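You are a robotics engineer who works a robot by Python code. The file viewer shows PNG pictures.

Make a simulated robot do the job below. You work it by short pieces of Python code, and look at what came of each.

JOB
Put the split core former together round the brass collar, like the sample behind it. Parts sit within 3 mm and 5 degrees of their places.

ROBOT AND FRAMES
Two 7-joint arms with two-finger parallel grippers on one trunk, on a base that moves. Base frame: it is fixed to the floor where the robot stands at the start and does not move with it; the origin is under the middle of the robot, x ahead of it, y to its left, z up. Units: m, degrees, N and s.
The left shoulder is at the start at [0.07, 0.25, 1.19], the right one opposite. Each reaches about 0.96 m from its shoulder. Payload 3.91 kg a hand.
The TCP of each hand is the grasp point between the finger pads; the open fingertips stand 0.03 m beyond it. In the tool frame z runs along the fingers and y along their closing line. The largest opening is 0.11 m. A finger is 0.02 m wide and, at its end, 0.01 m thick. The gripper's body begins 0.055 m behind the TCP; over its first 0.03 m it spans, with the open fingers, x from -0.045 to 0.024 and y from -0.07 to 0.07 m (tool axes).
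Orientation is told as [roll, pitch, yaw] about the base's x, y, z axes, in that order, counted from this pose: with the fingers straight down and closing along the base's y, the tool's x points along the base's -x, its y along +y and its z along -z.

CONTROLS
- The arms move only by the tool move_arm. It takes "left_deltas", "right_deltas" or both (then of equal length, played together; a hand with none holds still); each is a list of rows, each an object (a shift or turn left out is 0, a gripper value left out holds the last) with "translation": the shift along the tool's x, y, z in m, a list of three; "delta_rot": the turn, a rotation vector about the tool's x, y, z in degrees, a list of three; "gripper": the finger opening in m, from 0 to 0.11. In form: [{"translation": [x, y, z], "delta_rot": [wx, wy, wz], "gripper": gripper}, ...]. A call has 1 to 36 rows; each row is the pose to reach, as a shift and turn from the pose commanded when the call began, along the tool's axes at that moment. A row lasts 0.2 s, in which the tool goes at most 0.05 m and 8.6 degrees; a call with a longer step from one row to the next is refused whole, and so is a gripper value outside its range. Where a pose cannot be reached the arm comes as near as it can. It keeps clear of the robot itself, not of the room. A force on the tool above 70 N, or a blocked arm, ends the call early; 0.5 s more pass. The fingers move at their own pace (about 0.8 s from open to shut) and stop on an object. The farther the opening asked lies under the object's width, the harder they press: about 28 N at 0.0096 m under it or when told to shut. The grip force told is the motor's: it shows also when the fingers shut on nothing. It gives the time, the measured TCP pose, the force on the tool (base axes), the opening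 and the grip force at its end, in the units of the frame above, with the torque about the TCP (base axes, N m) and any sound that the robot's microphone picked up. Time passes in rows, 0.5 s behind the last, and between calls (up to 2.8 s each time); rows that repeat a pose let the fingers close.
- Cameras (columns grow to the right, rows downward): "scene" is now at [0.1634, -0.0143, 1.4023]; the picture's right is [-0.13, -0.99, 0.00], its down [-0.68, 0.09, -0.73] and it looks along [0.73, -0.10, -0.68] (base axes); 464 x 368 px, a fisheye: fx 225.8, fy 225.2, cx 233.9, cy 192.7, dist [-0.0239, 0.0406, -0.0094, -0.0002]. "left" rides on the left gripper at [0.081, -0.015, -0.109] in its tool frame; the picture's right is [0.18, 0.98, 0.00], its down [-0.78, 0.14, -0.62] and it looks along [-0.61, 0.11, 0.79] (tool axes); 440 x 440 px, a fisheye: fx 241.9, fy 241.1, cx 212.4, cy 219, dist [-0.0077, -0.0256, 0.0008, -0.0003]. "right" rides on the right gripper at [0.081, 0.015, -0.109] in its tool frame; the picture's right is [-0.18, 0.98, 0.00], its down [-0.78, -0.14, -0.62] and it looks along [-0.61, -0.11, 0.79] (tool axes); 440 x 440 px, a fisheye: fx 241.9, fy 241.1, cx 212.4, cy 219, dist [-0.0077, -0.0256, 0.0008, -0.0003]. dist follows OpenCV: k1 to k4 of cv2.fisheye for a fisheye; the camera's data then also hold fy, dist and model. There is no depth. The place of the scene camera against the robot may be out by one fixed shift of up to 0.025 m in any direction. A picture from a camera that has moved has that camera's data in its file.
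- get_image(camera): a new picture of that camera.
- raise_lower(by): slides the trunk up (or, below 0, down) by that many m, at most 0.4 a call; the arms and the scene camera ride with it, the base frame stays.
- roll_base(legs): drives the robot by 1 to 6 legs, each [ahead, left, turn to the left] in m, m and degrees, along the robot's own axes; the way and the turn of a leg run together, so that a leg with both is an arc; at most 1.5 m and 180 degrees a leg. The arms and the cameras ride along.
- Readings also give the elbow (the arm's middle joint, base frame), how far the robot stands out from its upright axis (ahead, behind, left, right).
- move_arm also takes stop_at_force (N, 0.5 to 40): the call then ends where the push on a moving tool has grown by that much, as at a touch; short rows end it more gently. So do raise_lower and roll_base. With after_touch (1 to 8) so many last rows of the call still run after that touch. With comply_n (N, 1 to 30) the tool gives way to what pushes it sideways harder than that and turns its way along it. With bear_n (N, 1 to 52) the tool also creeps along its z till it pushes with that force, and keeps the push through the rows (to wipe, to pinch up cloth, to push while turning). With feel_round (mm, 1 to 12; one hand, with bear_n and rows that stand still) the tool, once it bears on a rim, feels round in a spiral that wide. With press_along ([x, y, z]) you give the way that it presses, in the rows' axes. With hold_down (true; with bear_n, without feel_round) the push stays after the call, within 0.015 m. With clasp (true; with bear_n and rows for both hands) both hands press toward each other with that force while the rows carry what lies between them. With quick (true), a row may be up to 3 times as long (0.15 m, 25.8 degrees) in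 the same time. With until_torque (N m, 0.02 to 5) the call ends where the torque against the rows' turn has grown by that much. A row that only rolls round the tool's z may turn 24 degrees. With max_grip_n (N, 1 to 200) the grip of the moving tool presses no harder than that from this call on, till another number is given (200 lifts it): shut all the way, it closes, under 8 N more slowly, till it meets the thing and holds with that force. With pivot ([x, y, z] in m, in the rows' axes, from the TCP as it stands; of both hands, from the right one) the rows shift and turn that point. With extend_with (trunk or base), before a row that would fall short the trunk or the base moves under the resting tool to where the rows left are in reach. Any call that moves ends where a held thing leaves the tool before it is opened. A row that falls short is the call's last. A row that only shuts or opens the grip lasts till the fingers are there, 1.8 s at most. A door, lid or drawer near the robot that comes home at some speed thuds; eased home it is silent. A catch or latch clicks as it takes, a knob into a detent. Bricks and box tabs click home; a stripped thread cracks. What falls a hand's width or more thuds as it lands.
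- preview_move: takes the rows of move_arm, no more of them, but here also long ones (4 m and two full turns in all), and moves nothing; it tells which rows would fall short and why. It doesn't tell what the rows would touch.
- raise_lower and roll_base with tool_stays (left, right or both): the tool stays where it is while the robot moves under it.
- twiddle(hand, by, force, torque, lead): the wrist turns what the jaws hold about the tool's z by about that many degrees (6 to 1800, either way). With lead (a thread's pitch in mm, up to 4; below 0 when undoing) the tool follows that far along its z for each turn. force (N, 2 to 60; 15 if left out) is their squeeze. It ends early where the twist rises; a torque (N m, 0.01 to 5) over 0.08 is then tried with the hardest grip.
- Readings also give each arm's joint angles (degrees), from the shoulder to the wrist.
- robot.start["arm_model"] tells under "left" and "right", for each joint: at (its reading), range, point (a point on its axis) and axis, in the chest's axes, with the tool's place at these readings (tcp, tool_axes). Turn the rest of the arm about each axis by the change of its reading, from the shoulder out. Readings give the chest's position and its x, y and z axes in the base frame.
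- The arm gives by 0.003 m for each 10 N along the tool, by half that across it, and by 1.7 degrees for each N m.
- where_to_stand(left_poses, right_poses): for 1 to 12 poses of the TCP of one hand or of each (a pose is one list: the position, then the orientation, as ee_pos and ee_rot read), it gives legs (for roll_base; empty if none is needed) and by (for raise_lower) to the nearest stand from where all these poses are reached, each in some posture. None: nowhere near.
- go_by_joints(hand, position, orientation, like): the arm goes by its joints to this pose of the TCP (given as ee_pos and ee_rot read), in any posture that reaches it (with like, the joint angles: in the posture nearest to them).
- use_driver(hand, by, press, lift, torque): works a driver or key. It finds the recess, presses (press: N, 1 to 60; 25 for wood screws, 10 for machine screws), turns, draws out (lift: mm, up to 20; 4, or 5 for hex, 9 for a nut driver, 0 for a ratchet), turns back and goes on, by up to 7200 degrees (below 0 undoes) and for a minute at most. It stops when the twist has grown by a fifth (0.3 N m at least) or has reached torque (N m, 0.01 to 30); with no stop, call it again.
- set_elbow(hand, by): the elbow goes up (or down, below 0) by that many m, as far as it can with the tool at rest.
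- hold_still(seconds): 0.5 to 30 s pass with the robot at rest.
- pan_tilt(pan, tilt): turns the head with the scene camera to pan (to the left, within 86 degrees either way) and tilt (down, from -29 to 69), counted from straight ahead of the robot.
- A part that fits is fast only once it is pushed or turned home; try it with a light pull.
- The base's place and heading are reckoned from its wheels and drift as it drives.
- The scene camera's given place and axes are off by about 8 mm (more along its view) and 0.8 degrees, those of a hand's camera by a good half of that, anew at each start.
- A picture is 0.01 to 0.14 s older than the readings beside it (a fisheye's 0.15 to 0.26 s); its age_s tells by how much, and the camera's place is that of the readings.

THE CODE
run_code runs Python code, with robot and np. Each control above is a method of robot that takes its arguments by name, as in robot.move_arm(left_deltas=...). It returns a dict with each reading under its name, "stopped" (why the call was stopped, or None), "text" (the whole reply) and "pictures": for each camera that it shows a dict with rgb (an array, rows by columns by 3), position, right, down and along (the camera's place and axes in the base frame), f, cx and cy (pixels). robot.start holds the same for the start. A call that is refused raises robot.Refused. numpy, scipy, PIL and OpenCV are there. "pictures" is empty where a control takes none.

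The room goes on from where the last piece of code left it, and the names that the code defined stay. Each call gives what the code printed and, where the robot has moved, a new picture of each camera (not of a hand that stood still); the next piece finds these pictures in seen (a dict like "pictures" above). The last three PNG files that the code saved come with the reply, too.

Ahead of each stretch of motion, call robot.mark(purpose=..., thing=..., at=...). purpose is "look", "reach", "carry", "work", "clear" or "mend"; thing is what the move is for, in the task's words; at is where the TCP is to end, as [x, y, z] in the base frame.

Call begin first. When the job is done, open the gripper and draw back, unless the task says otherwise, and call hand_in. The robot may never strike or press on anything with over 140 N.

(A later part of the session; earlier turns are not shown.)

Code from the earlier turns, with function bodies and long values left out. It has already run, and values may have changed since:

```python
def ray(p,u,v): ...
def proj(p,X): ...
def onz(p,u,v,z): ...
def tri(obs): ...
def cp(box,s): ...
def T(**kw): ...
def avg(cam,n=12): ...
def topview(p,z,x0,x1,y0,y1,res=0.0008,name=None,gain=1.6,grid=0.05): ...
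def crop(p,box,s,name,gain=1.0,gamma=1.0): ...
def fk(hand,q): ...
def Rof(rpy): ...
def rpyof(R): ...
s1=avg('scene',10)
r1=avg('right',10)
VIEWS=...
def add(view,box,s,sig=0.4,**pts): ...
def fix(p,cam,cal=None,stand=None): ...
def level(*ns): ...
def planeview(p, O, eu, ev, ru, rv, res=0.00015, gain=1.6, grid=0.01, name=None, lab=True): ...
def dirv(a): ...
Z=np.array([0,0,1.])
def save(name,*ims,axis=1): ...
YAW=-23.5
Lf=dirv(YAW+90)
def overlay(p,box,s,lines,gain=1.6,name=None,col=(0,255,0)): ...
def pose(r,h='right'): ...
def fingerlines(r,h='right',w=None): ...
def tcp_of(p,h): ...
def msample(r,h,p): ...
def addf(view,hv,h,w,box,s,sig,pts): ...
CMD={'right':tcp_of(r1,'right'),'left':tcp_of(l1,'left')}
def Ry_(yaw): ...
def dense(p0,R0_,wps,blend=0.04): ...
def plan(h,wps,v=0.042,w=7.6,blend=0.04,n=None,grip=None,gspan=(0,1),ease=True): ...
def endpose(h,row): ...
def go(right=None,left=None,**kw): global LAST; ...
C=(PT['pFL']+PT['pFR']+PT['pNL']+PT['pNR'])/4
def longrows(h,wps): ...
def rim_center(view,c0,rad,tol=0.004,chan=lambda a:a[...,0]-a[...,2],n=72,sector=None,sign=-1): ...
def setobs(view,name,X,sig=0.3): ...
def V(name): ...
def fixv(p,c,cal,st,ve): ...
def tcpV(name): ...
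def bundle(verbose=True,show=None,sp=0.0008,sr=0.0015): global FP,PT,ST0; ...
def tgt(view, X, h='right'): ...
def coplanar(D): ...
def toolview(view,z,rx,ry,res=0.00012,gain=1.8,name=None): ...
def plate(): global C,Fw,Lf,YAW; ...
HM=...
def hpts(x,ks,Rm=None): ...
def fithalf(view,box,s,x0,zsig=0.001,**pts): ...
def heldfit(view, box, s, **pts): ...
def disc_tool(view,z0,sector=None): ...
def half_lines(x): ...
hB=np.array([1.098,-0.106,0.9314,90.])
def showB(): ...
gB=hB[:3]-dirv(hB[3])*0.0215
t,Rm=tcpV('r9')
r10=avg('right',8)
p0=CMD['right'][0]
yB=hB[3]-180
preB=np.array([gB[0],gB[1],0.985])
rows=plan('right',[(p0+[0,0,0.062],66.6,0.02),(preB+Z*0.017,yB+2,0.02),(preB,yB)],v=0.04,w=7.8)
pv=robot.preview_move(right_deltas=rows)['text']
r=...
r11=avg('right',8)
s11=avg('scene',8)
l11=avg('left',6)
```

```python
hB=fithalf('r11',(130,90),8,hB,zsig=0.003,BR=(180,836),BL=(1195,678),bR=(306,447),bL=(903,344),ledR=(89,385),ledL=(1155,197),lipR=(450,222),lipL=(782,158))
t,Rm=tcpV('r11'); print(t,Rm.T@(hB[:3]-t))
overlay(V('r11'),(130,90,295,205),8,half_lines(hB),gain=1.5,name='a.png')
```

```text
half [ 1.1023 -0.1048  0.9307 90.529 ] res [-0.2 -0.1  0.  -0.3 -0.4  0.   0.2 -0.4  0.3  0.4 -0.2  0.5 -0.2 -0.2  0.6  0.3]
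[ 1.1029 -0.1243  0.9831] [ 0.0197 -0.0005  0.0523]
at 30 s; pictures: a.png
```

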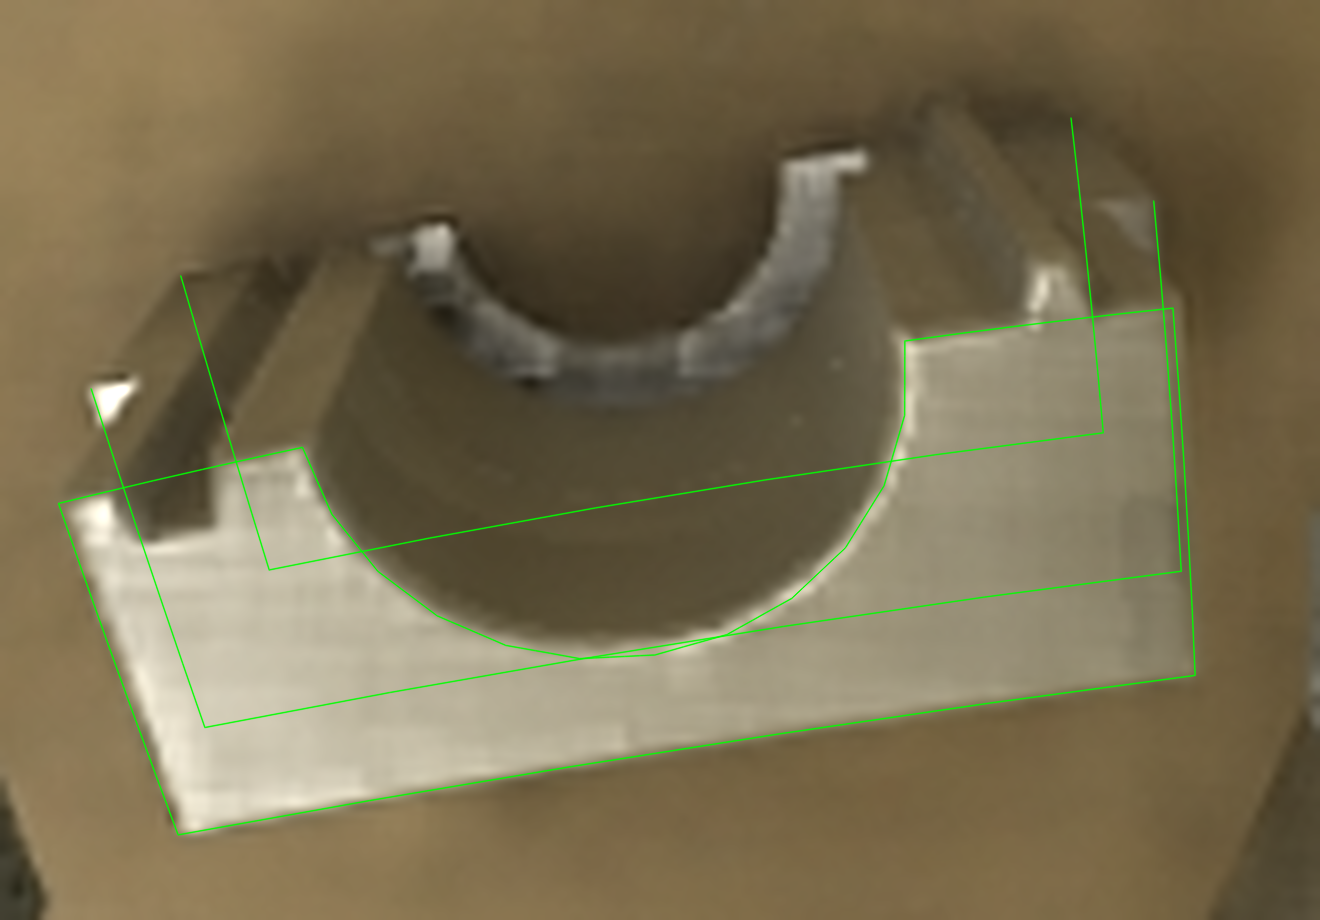

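```python
G=hB[:3]-dirv(hB[3])*0.0215-Z*0.0022; yB=hB[3]-180-0.15
g=tgt('r11',G)
rows=plan('right',[(g+[0,0,0.04],yB,0.01),(g,yB)],v=0.02)
rows+= [dict(rows[-1],gripper=0.0)]
robot.mark(purpose='reach',thing='second half of the former',at=G.tolist())
r=go(right=rows)
r12=avg('right',4); VIEWS.update(r12=(r12,'right',1))
crop(r12,(100,100,320,260),6,'a.png',1.9)
```

```text
right t 31.5 cmd [ 1.1018 -0.1267  0.9304] [  0.     0.   -89.62] meas [ 1.1031 -0.127   0.9279] [ -0.2   0.2 -89.3] F [-0.8, 1.4, -0.9] T [-0.02, -0.11, -0.03] w 0.1038 28.0 q [83.6, 7.6, -87.8, 32.7, -94.3, 85.2, -75.9]
stopped: None ["right joints allow a turn about the tool's z of: [250.0, -90.0]"]
at 32 s; pictures: scene, right, a.png
```

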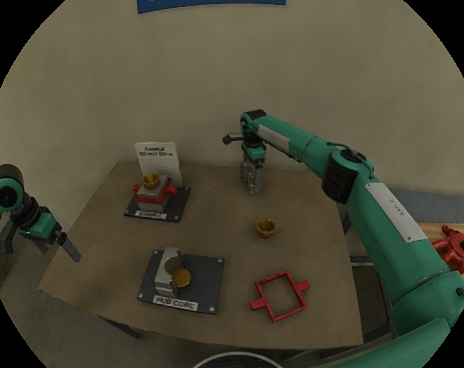

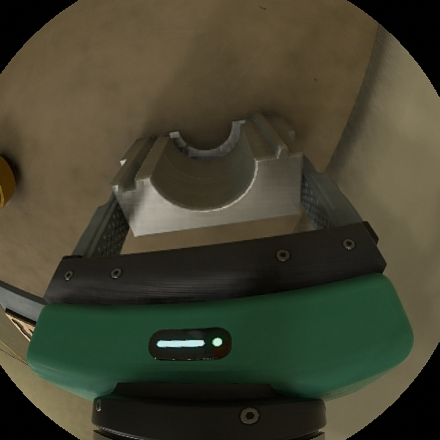

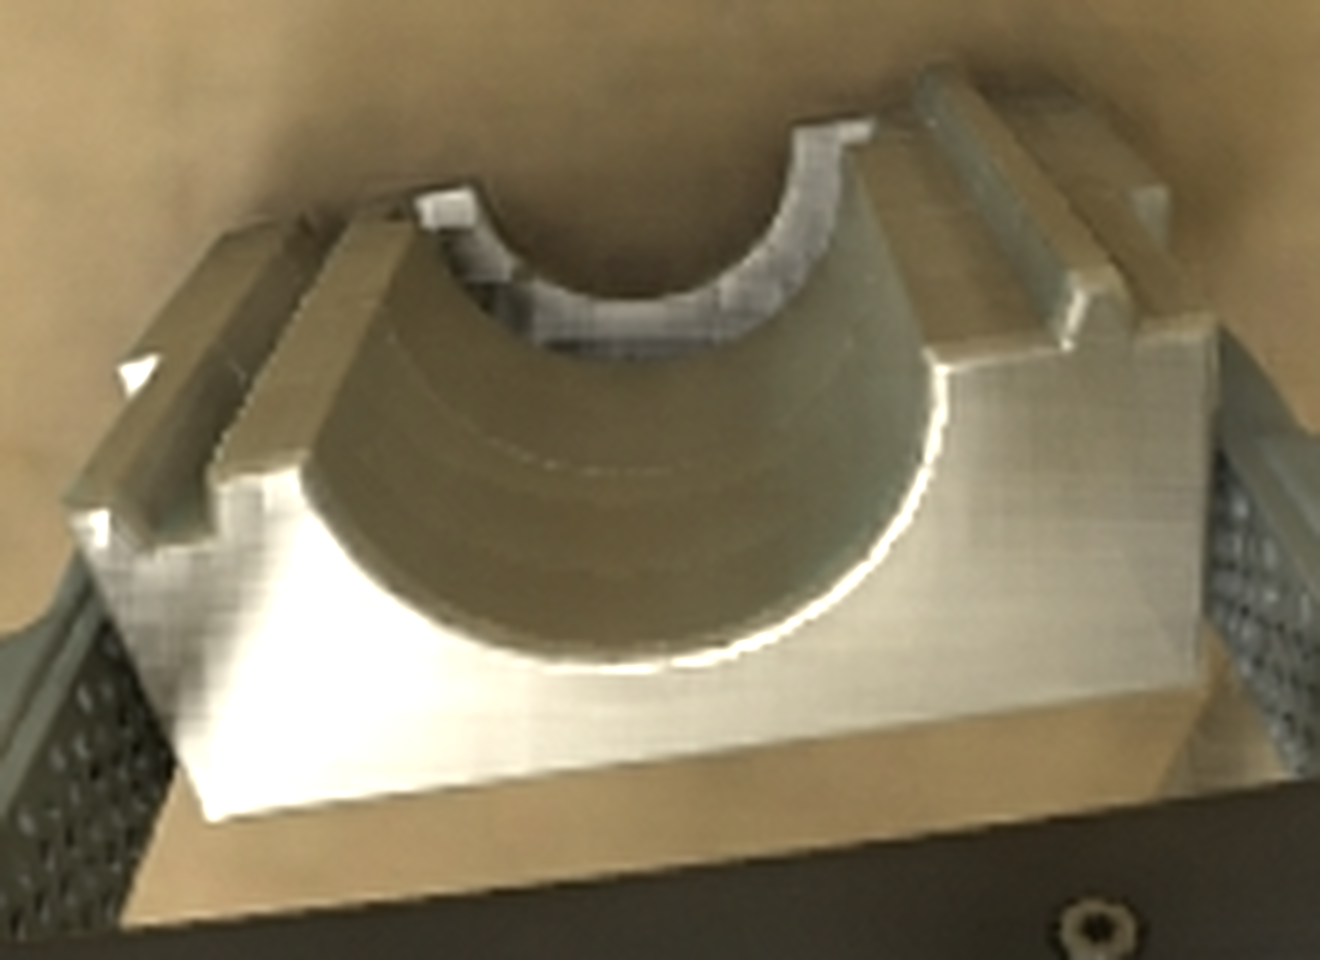

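```python
HB=heldfit('r12',(100,100),6,BR=(205,824),BL=(1203,680),bR=(298,466),bL=(934,357),ledR=(116,368),ledL=(1168,186),lipR=(472,186),lipL=(797,128))
pre=C-Lf*(HB[0]+0.033); pre[2]=0.9412+(HB[2]+0.0012)+0.011
OFF=np.array([-0.001,0,0.002])
p0=CMD['right'][0]; yP=YAW-90
zc=p0[2]+0.046
rows=plan('right',[([p0[0],p0[1],zc],yB,0.022),([pre[0]+OFF[0],pre[1]+OFF[1],zc-0.002],yP,0.018),(pre+OFF,yP)],v=0.027,w=6)
pv=robot.preview_move(right_deltas=rows)['text']; print(len(rows),pv,pre)
if 'every row' in pv:
    robot.mark(purpose='carry',thing='second half of the former',at=pre.tolist())
    r=go(right=rows)
    r13=avg('right',8); VIEWS.update(r13=(r13,'right',1))
    print(tcp_of(r13,'right')[0],rpyof(tcp_of(r13,'right')[1]))
    crop(r13,(80,0,320,245),5,'a.png',2.0)
```

```text
held [23.4 -0.1 -2.6] [ 0.08 -0.49 -0.24] res [-0.3  0.   0.6  0.4 -0.   0.   0.1  0.2  0.7 -0.2 -0.7 -0.1  0.1 -0.2 -0.4 -0.2]
21 every row is in reach [0.7496 0.1425 0.9508]
right t 36.1 cmd [0.7486 0.1425 0.9528] [   0.      0.   -113.13] meas [0.7489 0.1413 0.9518] [  -0.1   -0.1 -113.1] F [0.9, -0.6, -7.8] T [0.02, -0.02, -0.02] w 0.1038 28.5 q [81.5, 11.6, -90.1, 112.4, -98.5, 91.6, 23.5]
stopped: None ["right joints allow a turn about the tool's z of: [150.0, -190.0]"]
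[0.7494 0.142  0.953 ] [  -0.0112   -0.2774 -113.1486]
at 36 s; pictures: scene, right, a.png
```

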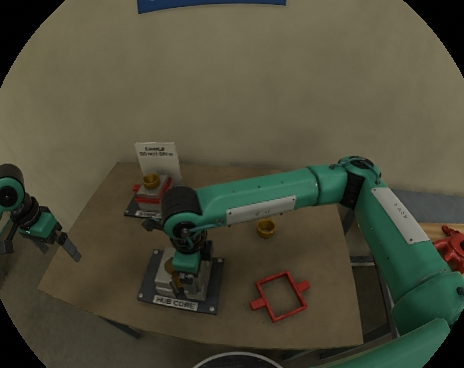

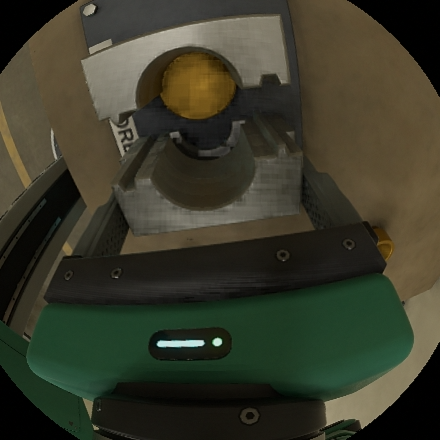

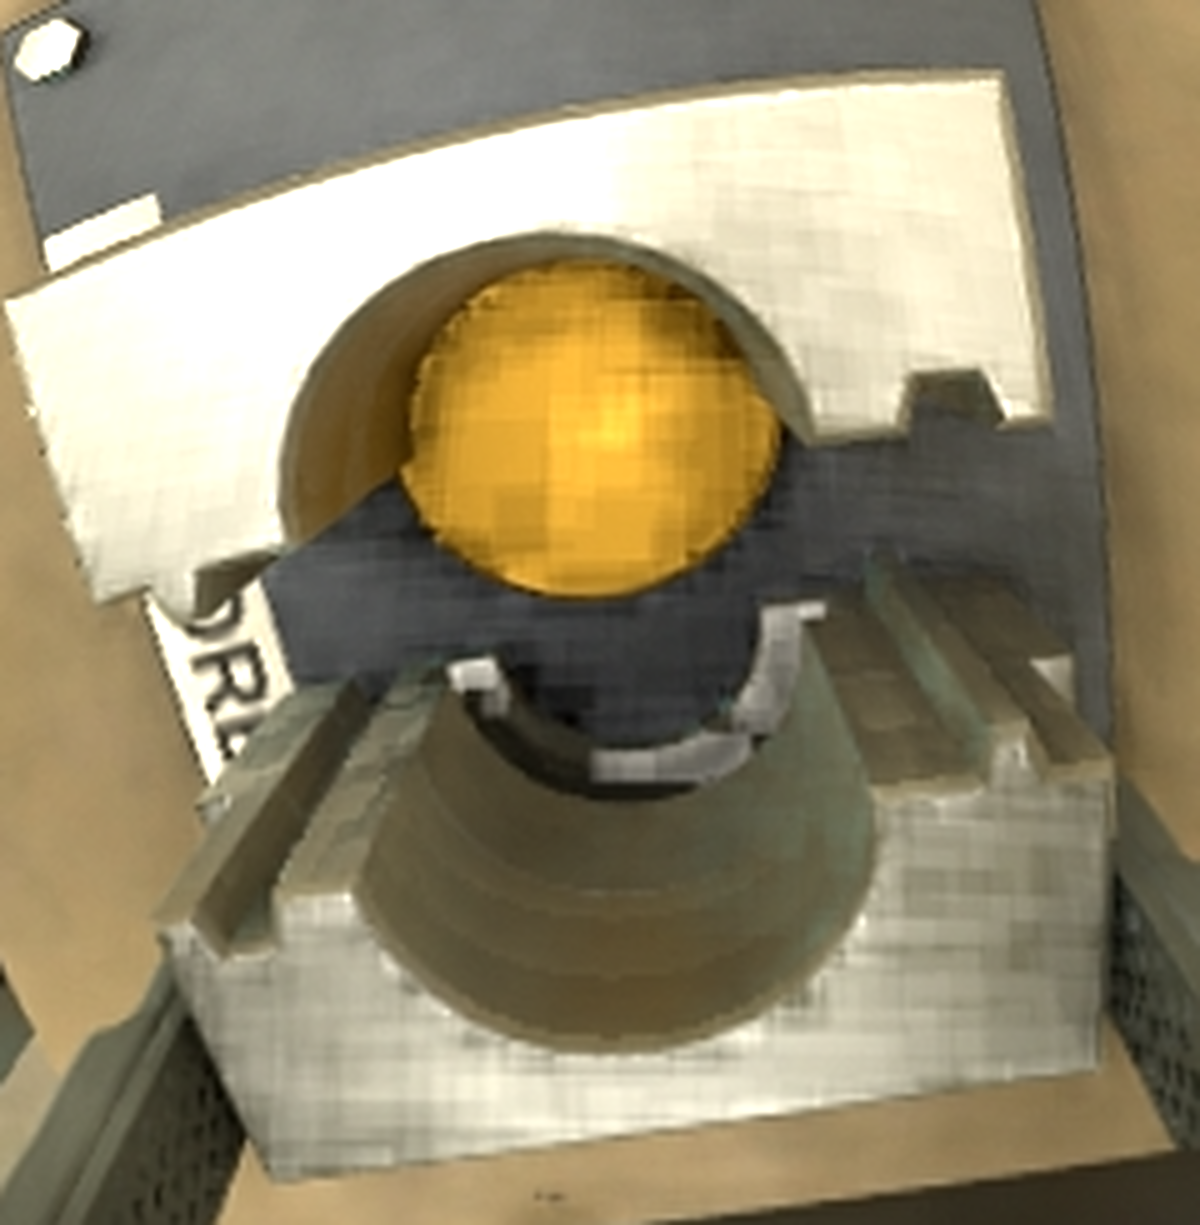

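```python
HM.update(FL=(0,.0508,0),FR=(0,-.0508,0))
hA=fithalf('r13',(80,0),5,np.array([C[0],C[1],0.944,246.9]),zsig=0.003,BL=(4,298),BR=(1003,72),bL=(281,551),bR=(812,443),FL=(98,604),FR=(1053,420))
t,Rm=tcpV('r13'); print('A in tool',(Rm.T@(hA[:3]-t)*1000).round(1),'yaw of A n vs tool -x',hA[3]-(rpyof(Rm)[2]+360))
HB=heldfit('r13',(80,0),5,BR=(269,1181),BL=(1101,1070),bR=(353,890),bL=(878,791),ledL=(1072,655),lipR=(494,655),lipL=(761,603),FR=(160,924),FL=(1110,768))
ct=disc_tool('r13',0.079,sector=(YAW-90-75,YAW-90+75))
c,rad,e=rim_center('r13',PT['disc'],0.03,sector=(YAW-90-75,YAW-90+75)); print((Rm.T@(c-t)*1000).round(1),rad)
toolview('r13',(Rm.T@(hA[:3]-t))[2],(-.02,.1),(-.075,.075),res=0.00012,name='a.png',gain=1.5)
```

```text
half [  0.7717   0.1947   0.941  246.7542] res [-0.7  1.  -0.1  1.3  1.3 -1.5  0.8 -0.8 -1.4  0.3 -0.4 -0. ]
A in tool [57.3 -0.2 11.7] yaw of A n vs tool -x -0.09717258788344907
held [23.1  0.1 -1.4] [ 0.08 -0.5  -0.06] res [ 0.6 -0.   0.3 -0.9 -0.1 -1.2  0.2  1.1 -0.7 -0.   0.4 -0.5  0.4  0.6 -1.1  0.6  0.   0.3]
collar in tool [56.7 -0.7 82.3] 0.03001858988439916 0.00020413453950732065
[57.1 -0.5 79.5] 0.029662345609213863
at 36 s; pictures: a.png
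```

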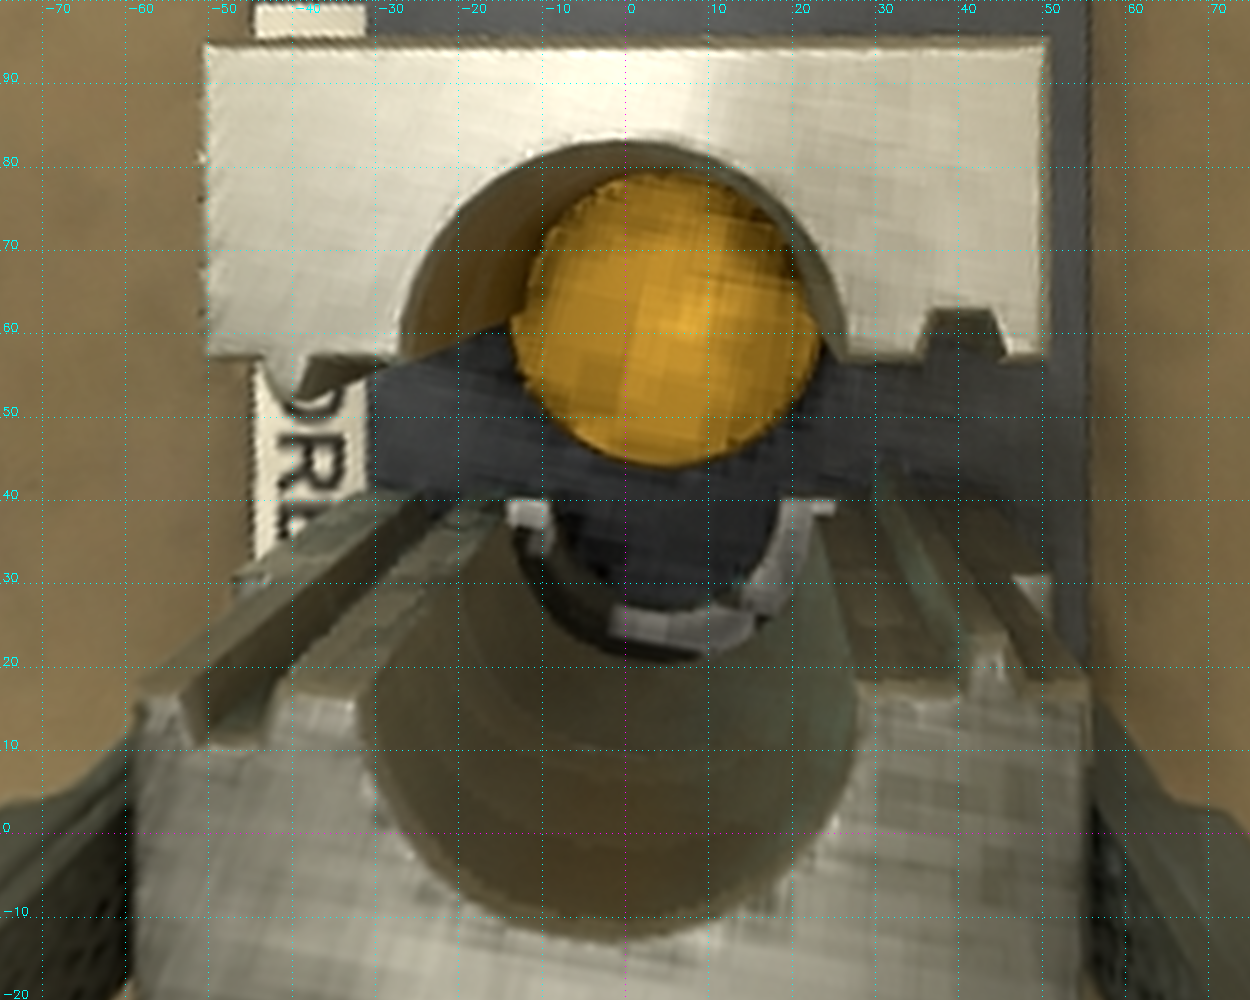

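```python
rows=[{'translation':[0.001,-0.0002,0.004]},{'translation':[0.002,-0.0003,0.008]}]+[{'translation':[0.002,-0.0003,0.008+0.0012*k]} for k in range(1,11)]
robot.mark(purpose='carry',thing='second half of the former',at=(t+Rm@np.array([.002,0,.013])).tolist())
r=go(right=rows,stop_at_force=3.0)
r14=avg('right',8); VIEWS.update(r14=(r14,'right',1))
print(tcp_of(r14,'right')[0],rpyof(tcp_of(r14,'right')[1]))
toolview('r14',-0.002,(-.02,.1),(-.075,.075),res=0.00012,name='a.png',gain=1.5)
```

```text
right t 38.2 cmd [0.7491 0.1445 0.9328] [   0.      0.   -113.13] meas [0.7491 0.1433 0.9403] [  -0.1   -0.2 -113.2] F [1.1, -0.1, -6.6] T [0.01, -0.04, 0.01] w 0.1038 28.0 q [80.6, 11.3, -91.1, 111.8, -99.7, 90.9, 23.4]
stopped: stopped in row 8 (right hand): the force on the tool changed by as much as was asked; the commanded pose now lies on the row's line, as far along as the tool got ["right joints allow a turn about the tool's z of: [150.0, -190.0]", "stopped in row 8 (right hand): the force on the tool changed by as much as was asked; the commanded pose now lies on the row's line, as far along as the tool got"]
[0.7494 0.1446 0.9403] [   0.0203   -0.304  -113.0516]
at 38 s; pictures: scene, right, a.png
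```

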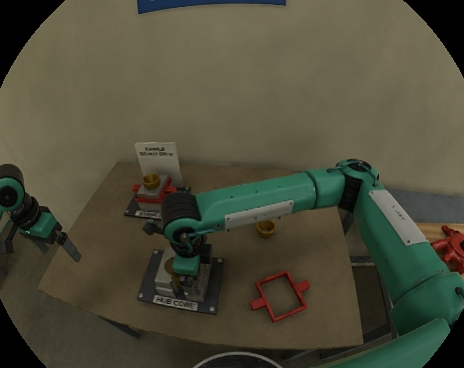

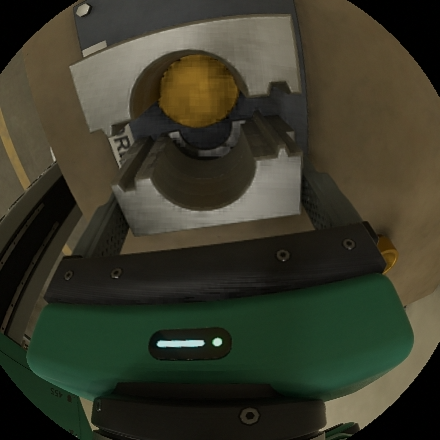

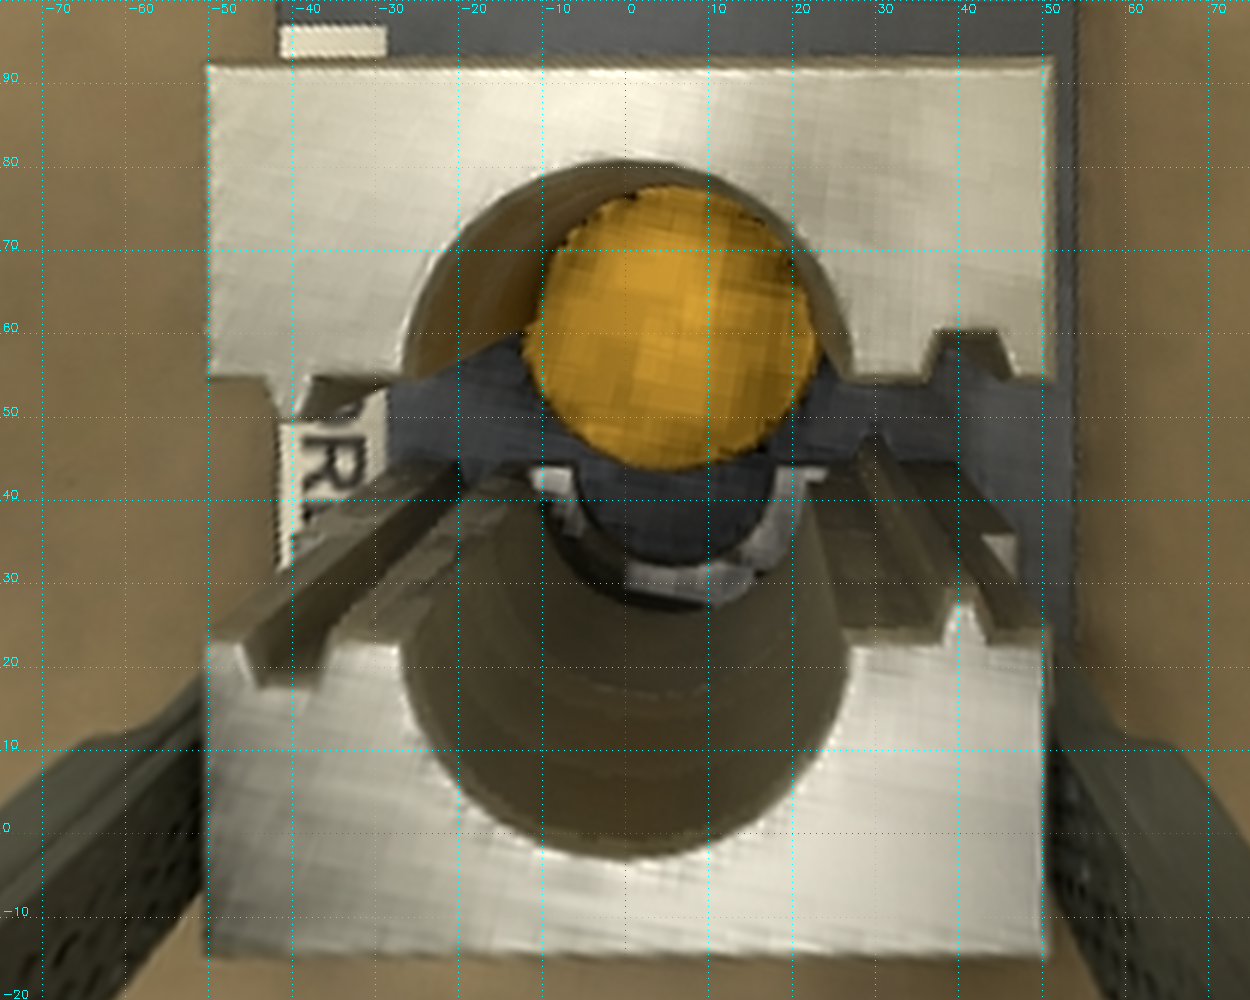

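```python
t,Rm=tcpV('r14')
xs=[0.004,0.009,0.014,0.019,0.023,0.0265,0.029,0.031,0.0322]
rows=[{'translation':[x,0.0002,0.0004]} for x in xs]
robot.mark(purpose='carry',thing='second half of the former',at=(t+Rm@np.array([.0315,0,0])).tolist())
r=go(right=rows,stop_at_force=8.0)
r15=avg('right',8); VIEWS.update(r15=(r15,'right',1))
print(tcp_of(r15,'right')[0],rpyof(tcp_of(r15,'right')[1]))
toolview('r15',-0.002,(-.02,.08),(-.075,.075),res=0.00012,name='a.png',gain=1.5)
crop(r15,(80,0,320,245),5,'b.png',1.7)
```

```text
right t 40.3 cmd [0.762  0.1728 0.9398] [  -0.1   -0.2 -113.2] meas [0.7615 0.1718 0.9417] [  -0.1   -0.3 -113.2] F [-0.8, -4.4, -6.7] T [-0.05, 0.02, 0.05] w 0.1038 28.0 q [80.7, 6.9, -90.9, 106.8, -99.4, 91.0, 22.8]
stopped: None ["right joints allow a turn about the tool's z of: [150.0, -190.0]"]
[0.7612 0.1724 0.9408] [  -0.041    -0.3141 -113.223 ]
at 40 s; pictures: scene, right, a.png, b.png
```

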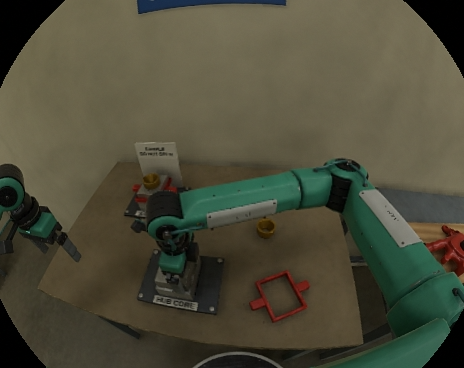

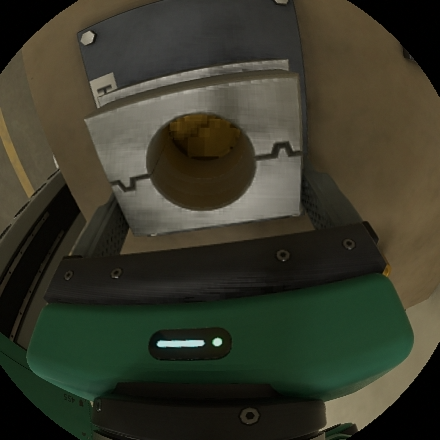

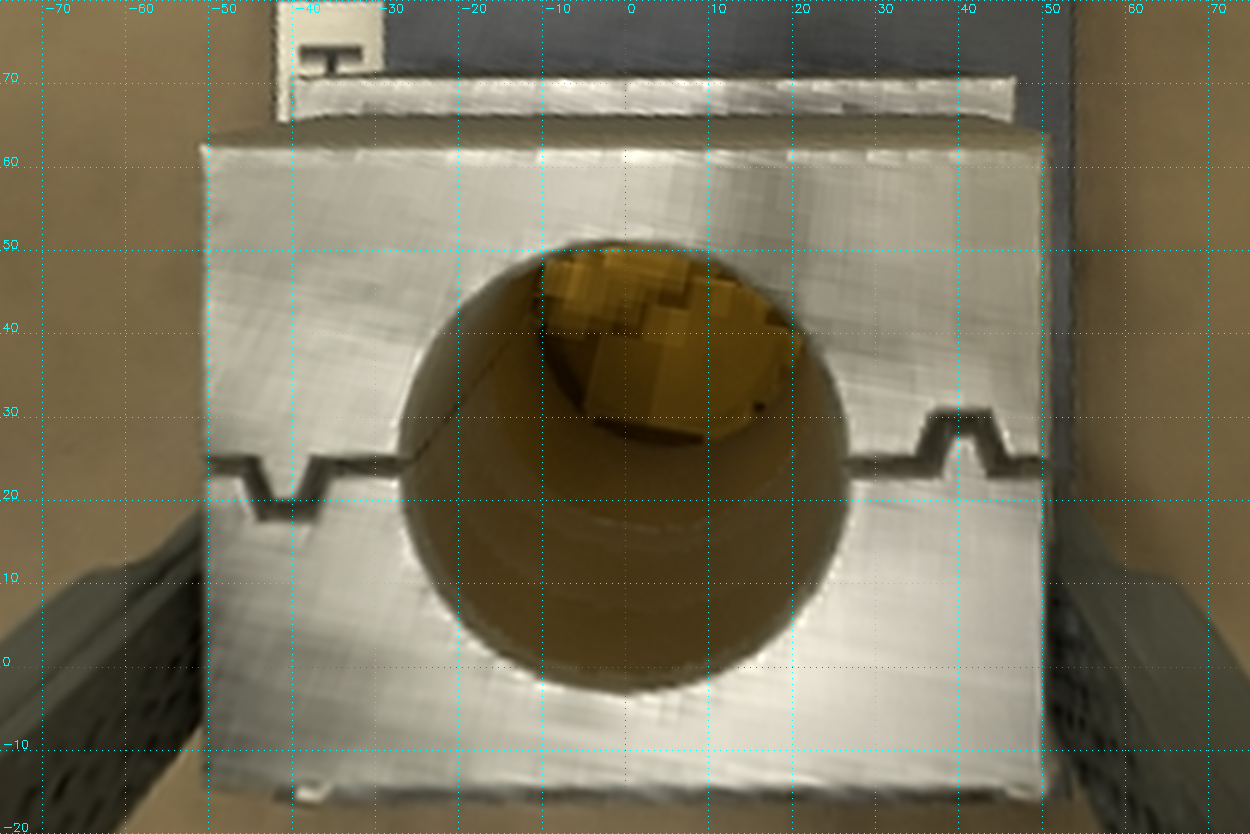

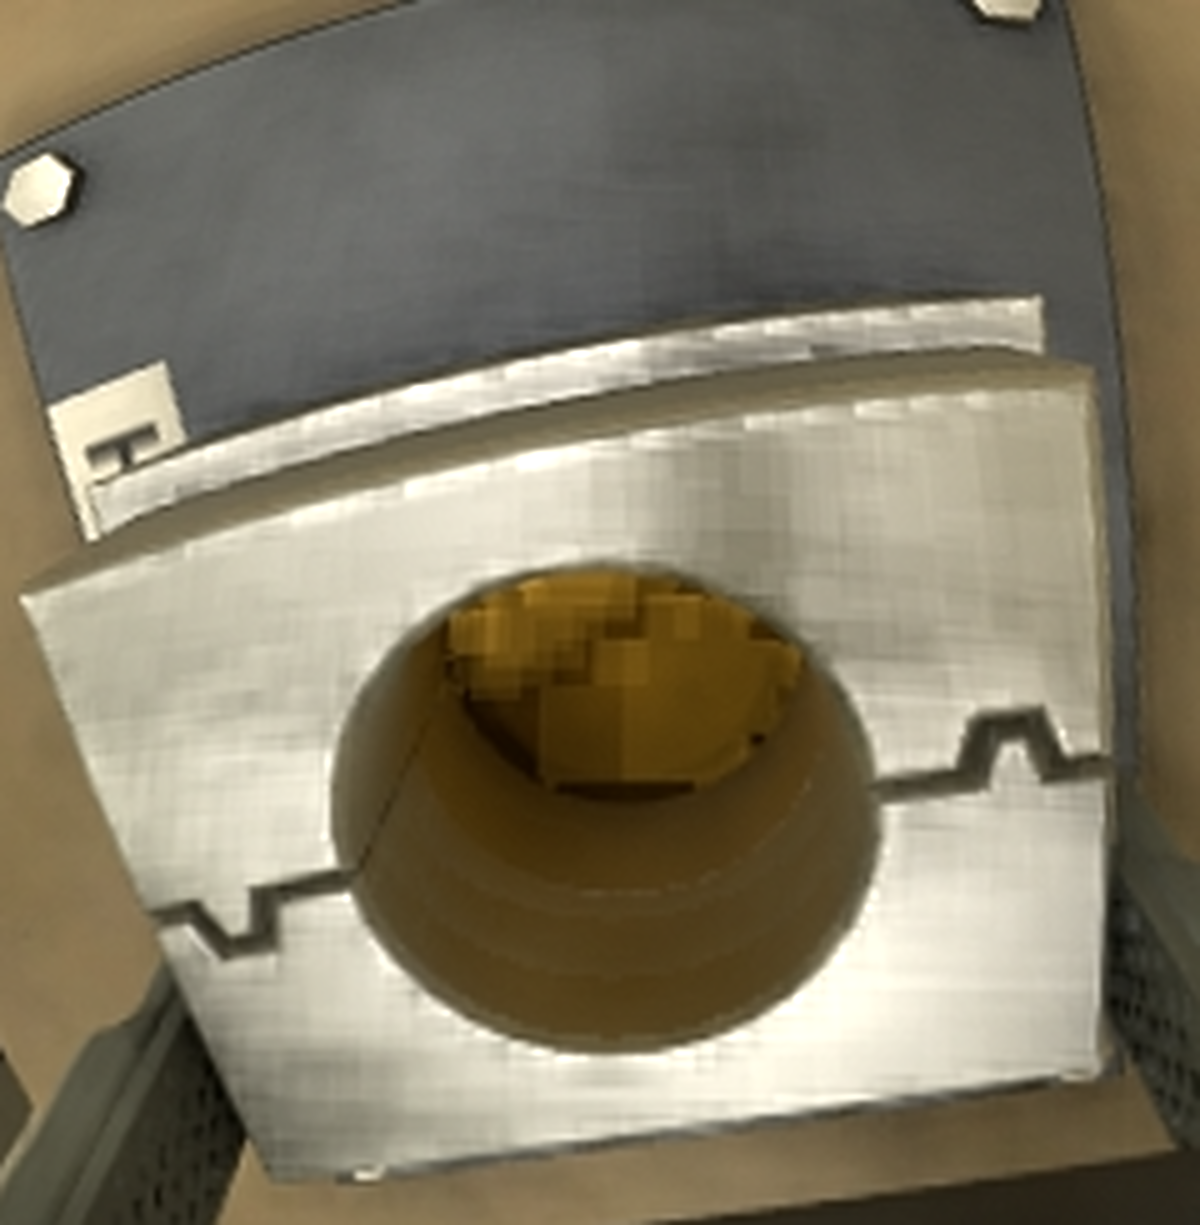

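```python
fc=(PT['fFL']+PT['fFR']+PT['fNL']+PT['fNR'])/4
a=(PT['fFL']+PT['fFR']-PT['fNL']-PT['fNR']); b=(PT['fFL']-PT['fFR']+PT['fNL']-PT['fNR'])
v=a[:2]+np.array([b[1],-b[0]]); fy=np.degrees(np.arctan2(v[1],v[0])); print(fc,fy,np.linalg.norm(a)/2,np.linalg.norm(b)/2)
save('a.png',*[planeview(V(vv),fc,dirv(fy-90),dirv(fy),(-.1,.1),(-.075,.075),res=0.0003,gain=g_) for vv,g_ in (('r1',1.5),('s1',2))])
tab=fc+dirv(fy-90)*0.066
print(robot.preview_move(right_deltas=longrows('right',[([0.762,0.173,0.995],-113),([tab[0],tab[1],0.93],fy-90),([tab[0],tab[1],0.881],fy-90),([tab[0],tab[1],1.0],fy-90),([0.746,0.134,1.0],-113)]))['text'])
```

```text
[ 0.6491 -0.048   0.8641] 2.1086325676038586 0.11386917849514319 0.0905539352297358
every row is in reach
at 40 s; pictures: scene, a.png
```

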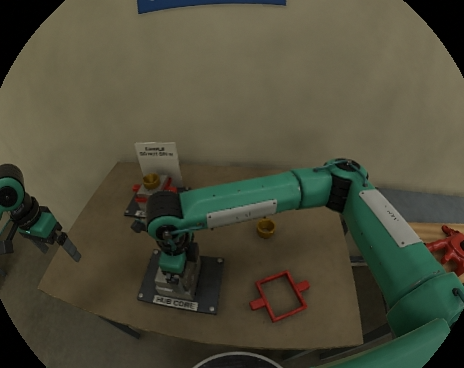

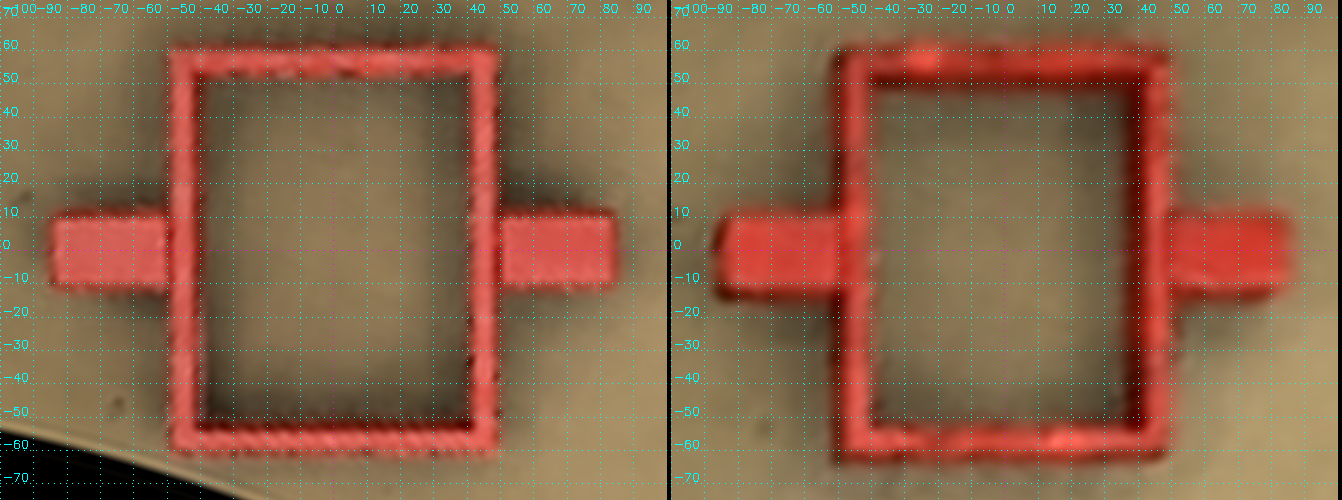

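```python
robot.mark(purpose='clear',thing='second half of the former',at=(CMD['right'][0]+Z*0.05).tolist())
r=go(right=[{'translation':[0,0,0.001]},{'translation':[0,0,0.001],'gripper':0.11}])
r16=avg('right',6); VIEWS.update(r16=(r16,'right',1))
toolview('r16',-0.002,(-.02,.08),(-.075,.075),res=0.00012,name='a.png',gain=1.5)
tab=fc+dirv(fy-90)*0.063; preF=np.array([tab[0],tab[1],0.915]); yF=fy-90
p0=CMD['right'][0]
rows=plan('right',[(p0+[0,0,0.06],-113.2,0.02),(preF+Z*0.055,yF-2,0.04),(preF,yF)],v=0.04,w=7.6,grip=0.05,gspan=(0.45,1))
pv=robot.preview_move(right_deltas=rows)['text']; print(len(rows),pv,[('gripper' in x, round(-x['translation'][2],3)) for x in rows])
if 'every row' in pv and not r['stopped'] and r['right_gripper_width']>0.108:
    robot.mark(purpose='reach',thing='red clamp frame',at=preF.tolist())
    r=go(right=rows)
    r17=avg('right',8); s17=avg('scene',8); l17=avg('left',6); VIEWS.update(r17=(r17,'right',1),s17=(s17,'scene',1),l17=(l17,'left',1))
    print(tcp_of(r17,'right')[0],rpyof(tcp_of(r17,'right')[1]))
    crop(r17,(80,0,320,245),5,'b.png',1.7)
    crop(s17,(130,235,235,320),10,'c.png',2)
```

```text
right t 41.2 cmd [0.762  0.1728 0.9388] [  -0.1   -0.2 -113.2] meas [0.7626 0.1741 0.9393] [  -0.2    0.  -113.1] F [0.0, -0.1, 0.2] T [-0.02, 0.01, -0.05] w 0.11 0.1 q [80.5, 7.0, -90.9, 106.9, -99.7, 90.6, 22.7]
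stopped: None ["right joints allow a turn about the tool's z of: [150.0, -190.0]"]
12 every row is in reach [(False, 0.016), (False, 0.047), (False, 0.057), (False, 0.053), (False, 0.049), (True, 0.045), (True, 0.041), (True, 0.038), (True, 0.034), (True, 0.014), (True, -0.012), (True, -0.025)]
right t 44.2 cmd [ 0.6514 -0.111   0.915 ] [  0.     0.   -87.89] meas [ 0.6519 -0.1121  0.915 ] [ -0.1   0.3 -87.7] F [0.0, -0.7, 0.1] T [0.0, 0.01, -0.01] w 0.05 0.1 q [74.6, 56.8, -92.2, 138.6, -106.9, 86.1, -20.0]
stopped: None ["right joints allow a turn about the tool's z of: [190.0, -150.0]"]
[ 0.6538 -0.1104  0.9149] [ -0.0053   0.3872 -87.816 ]
at 44 s; pictures: scene, right, a.png, b.png, c.png
```

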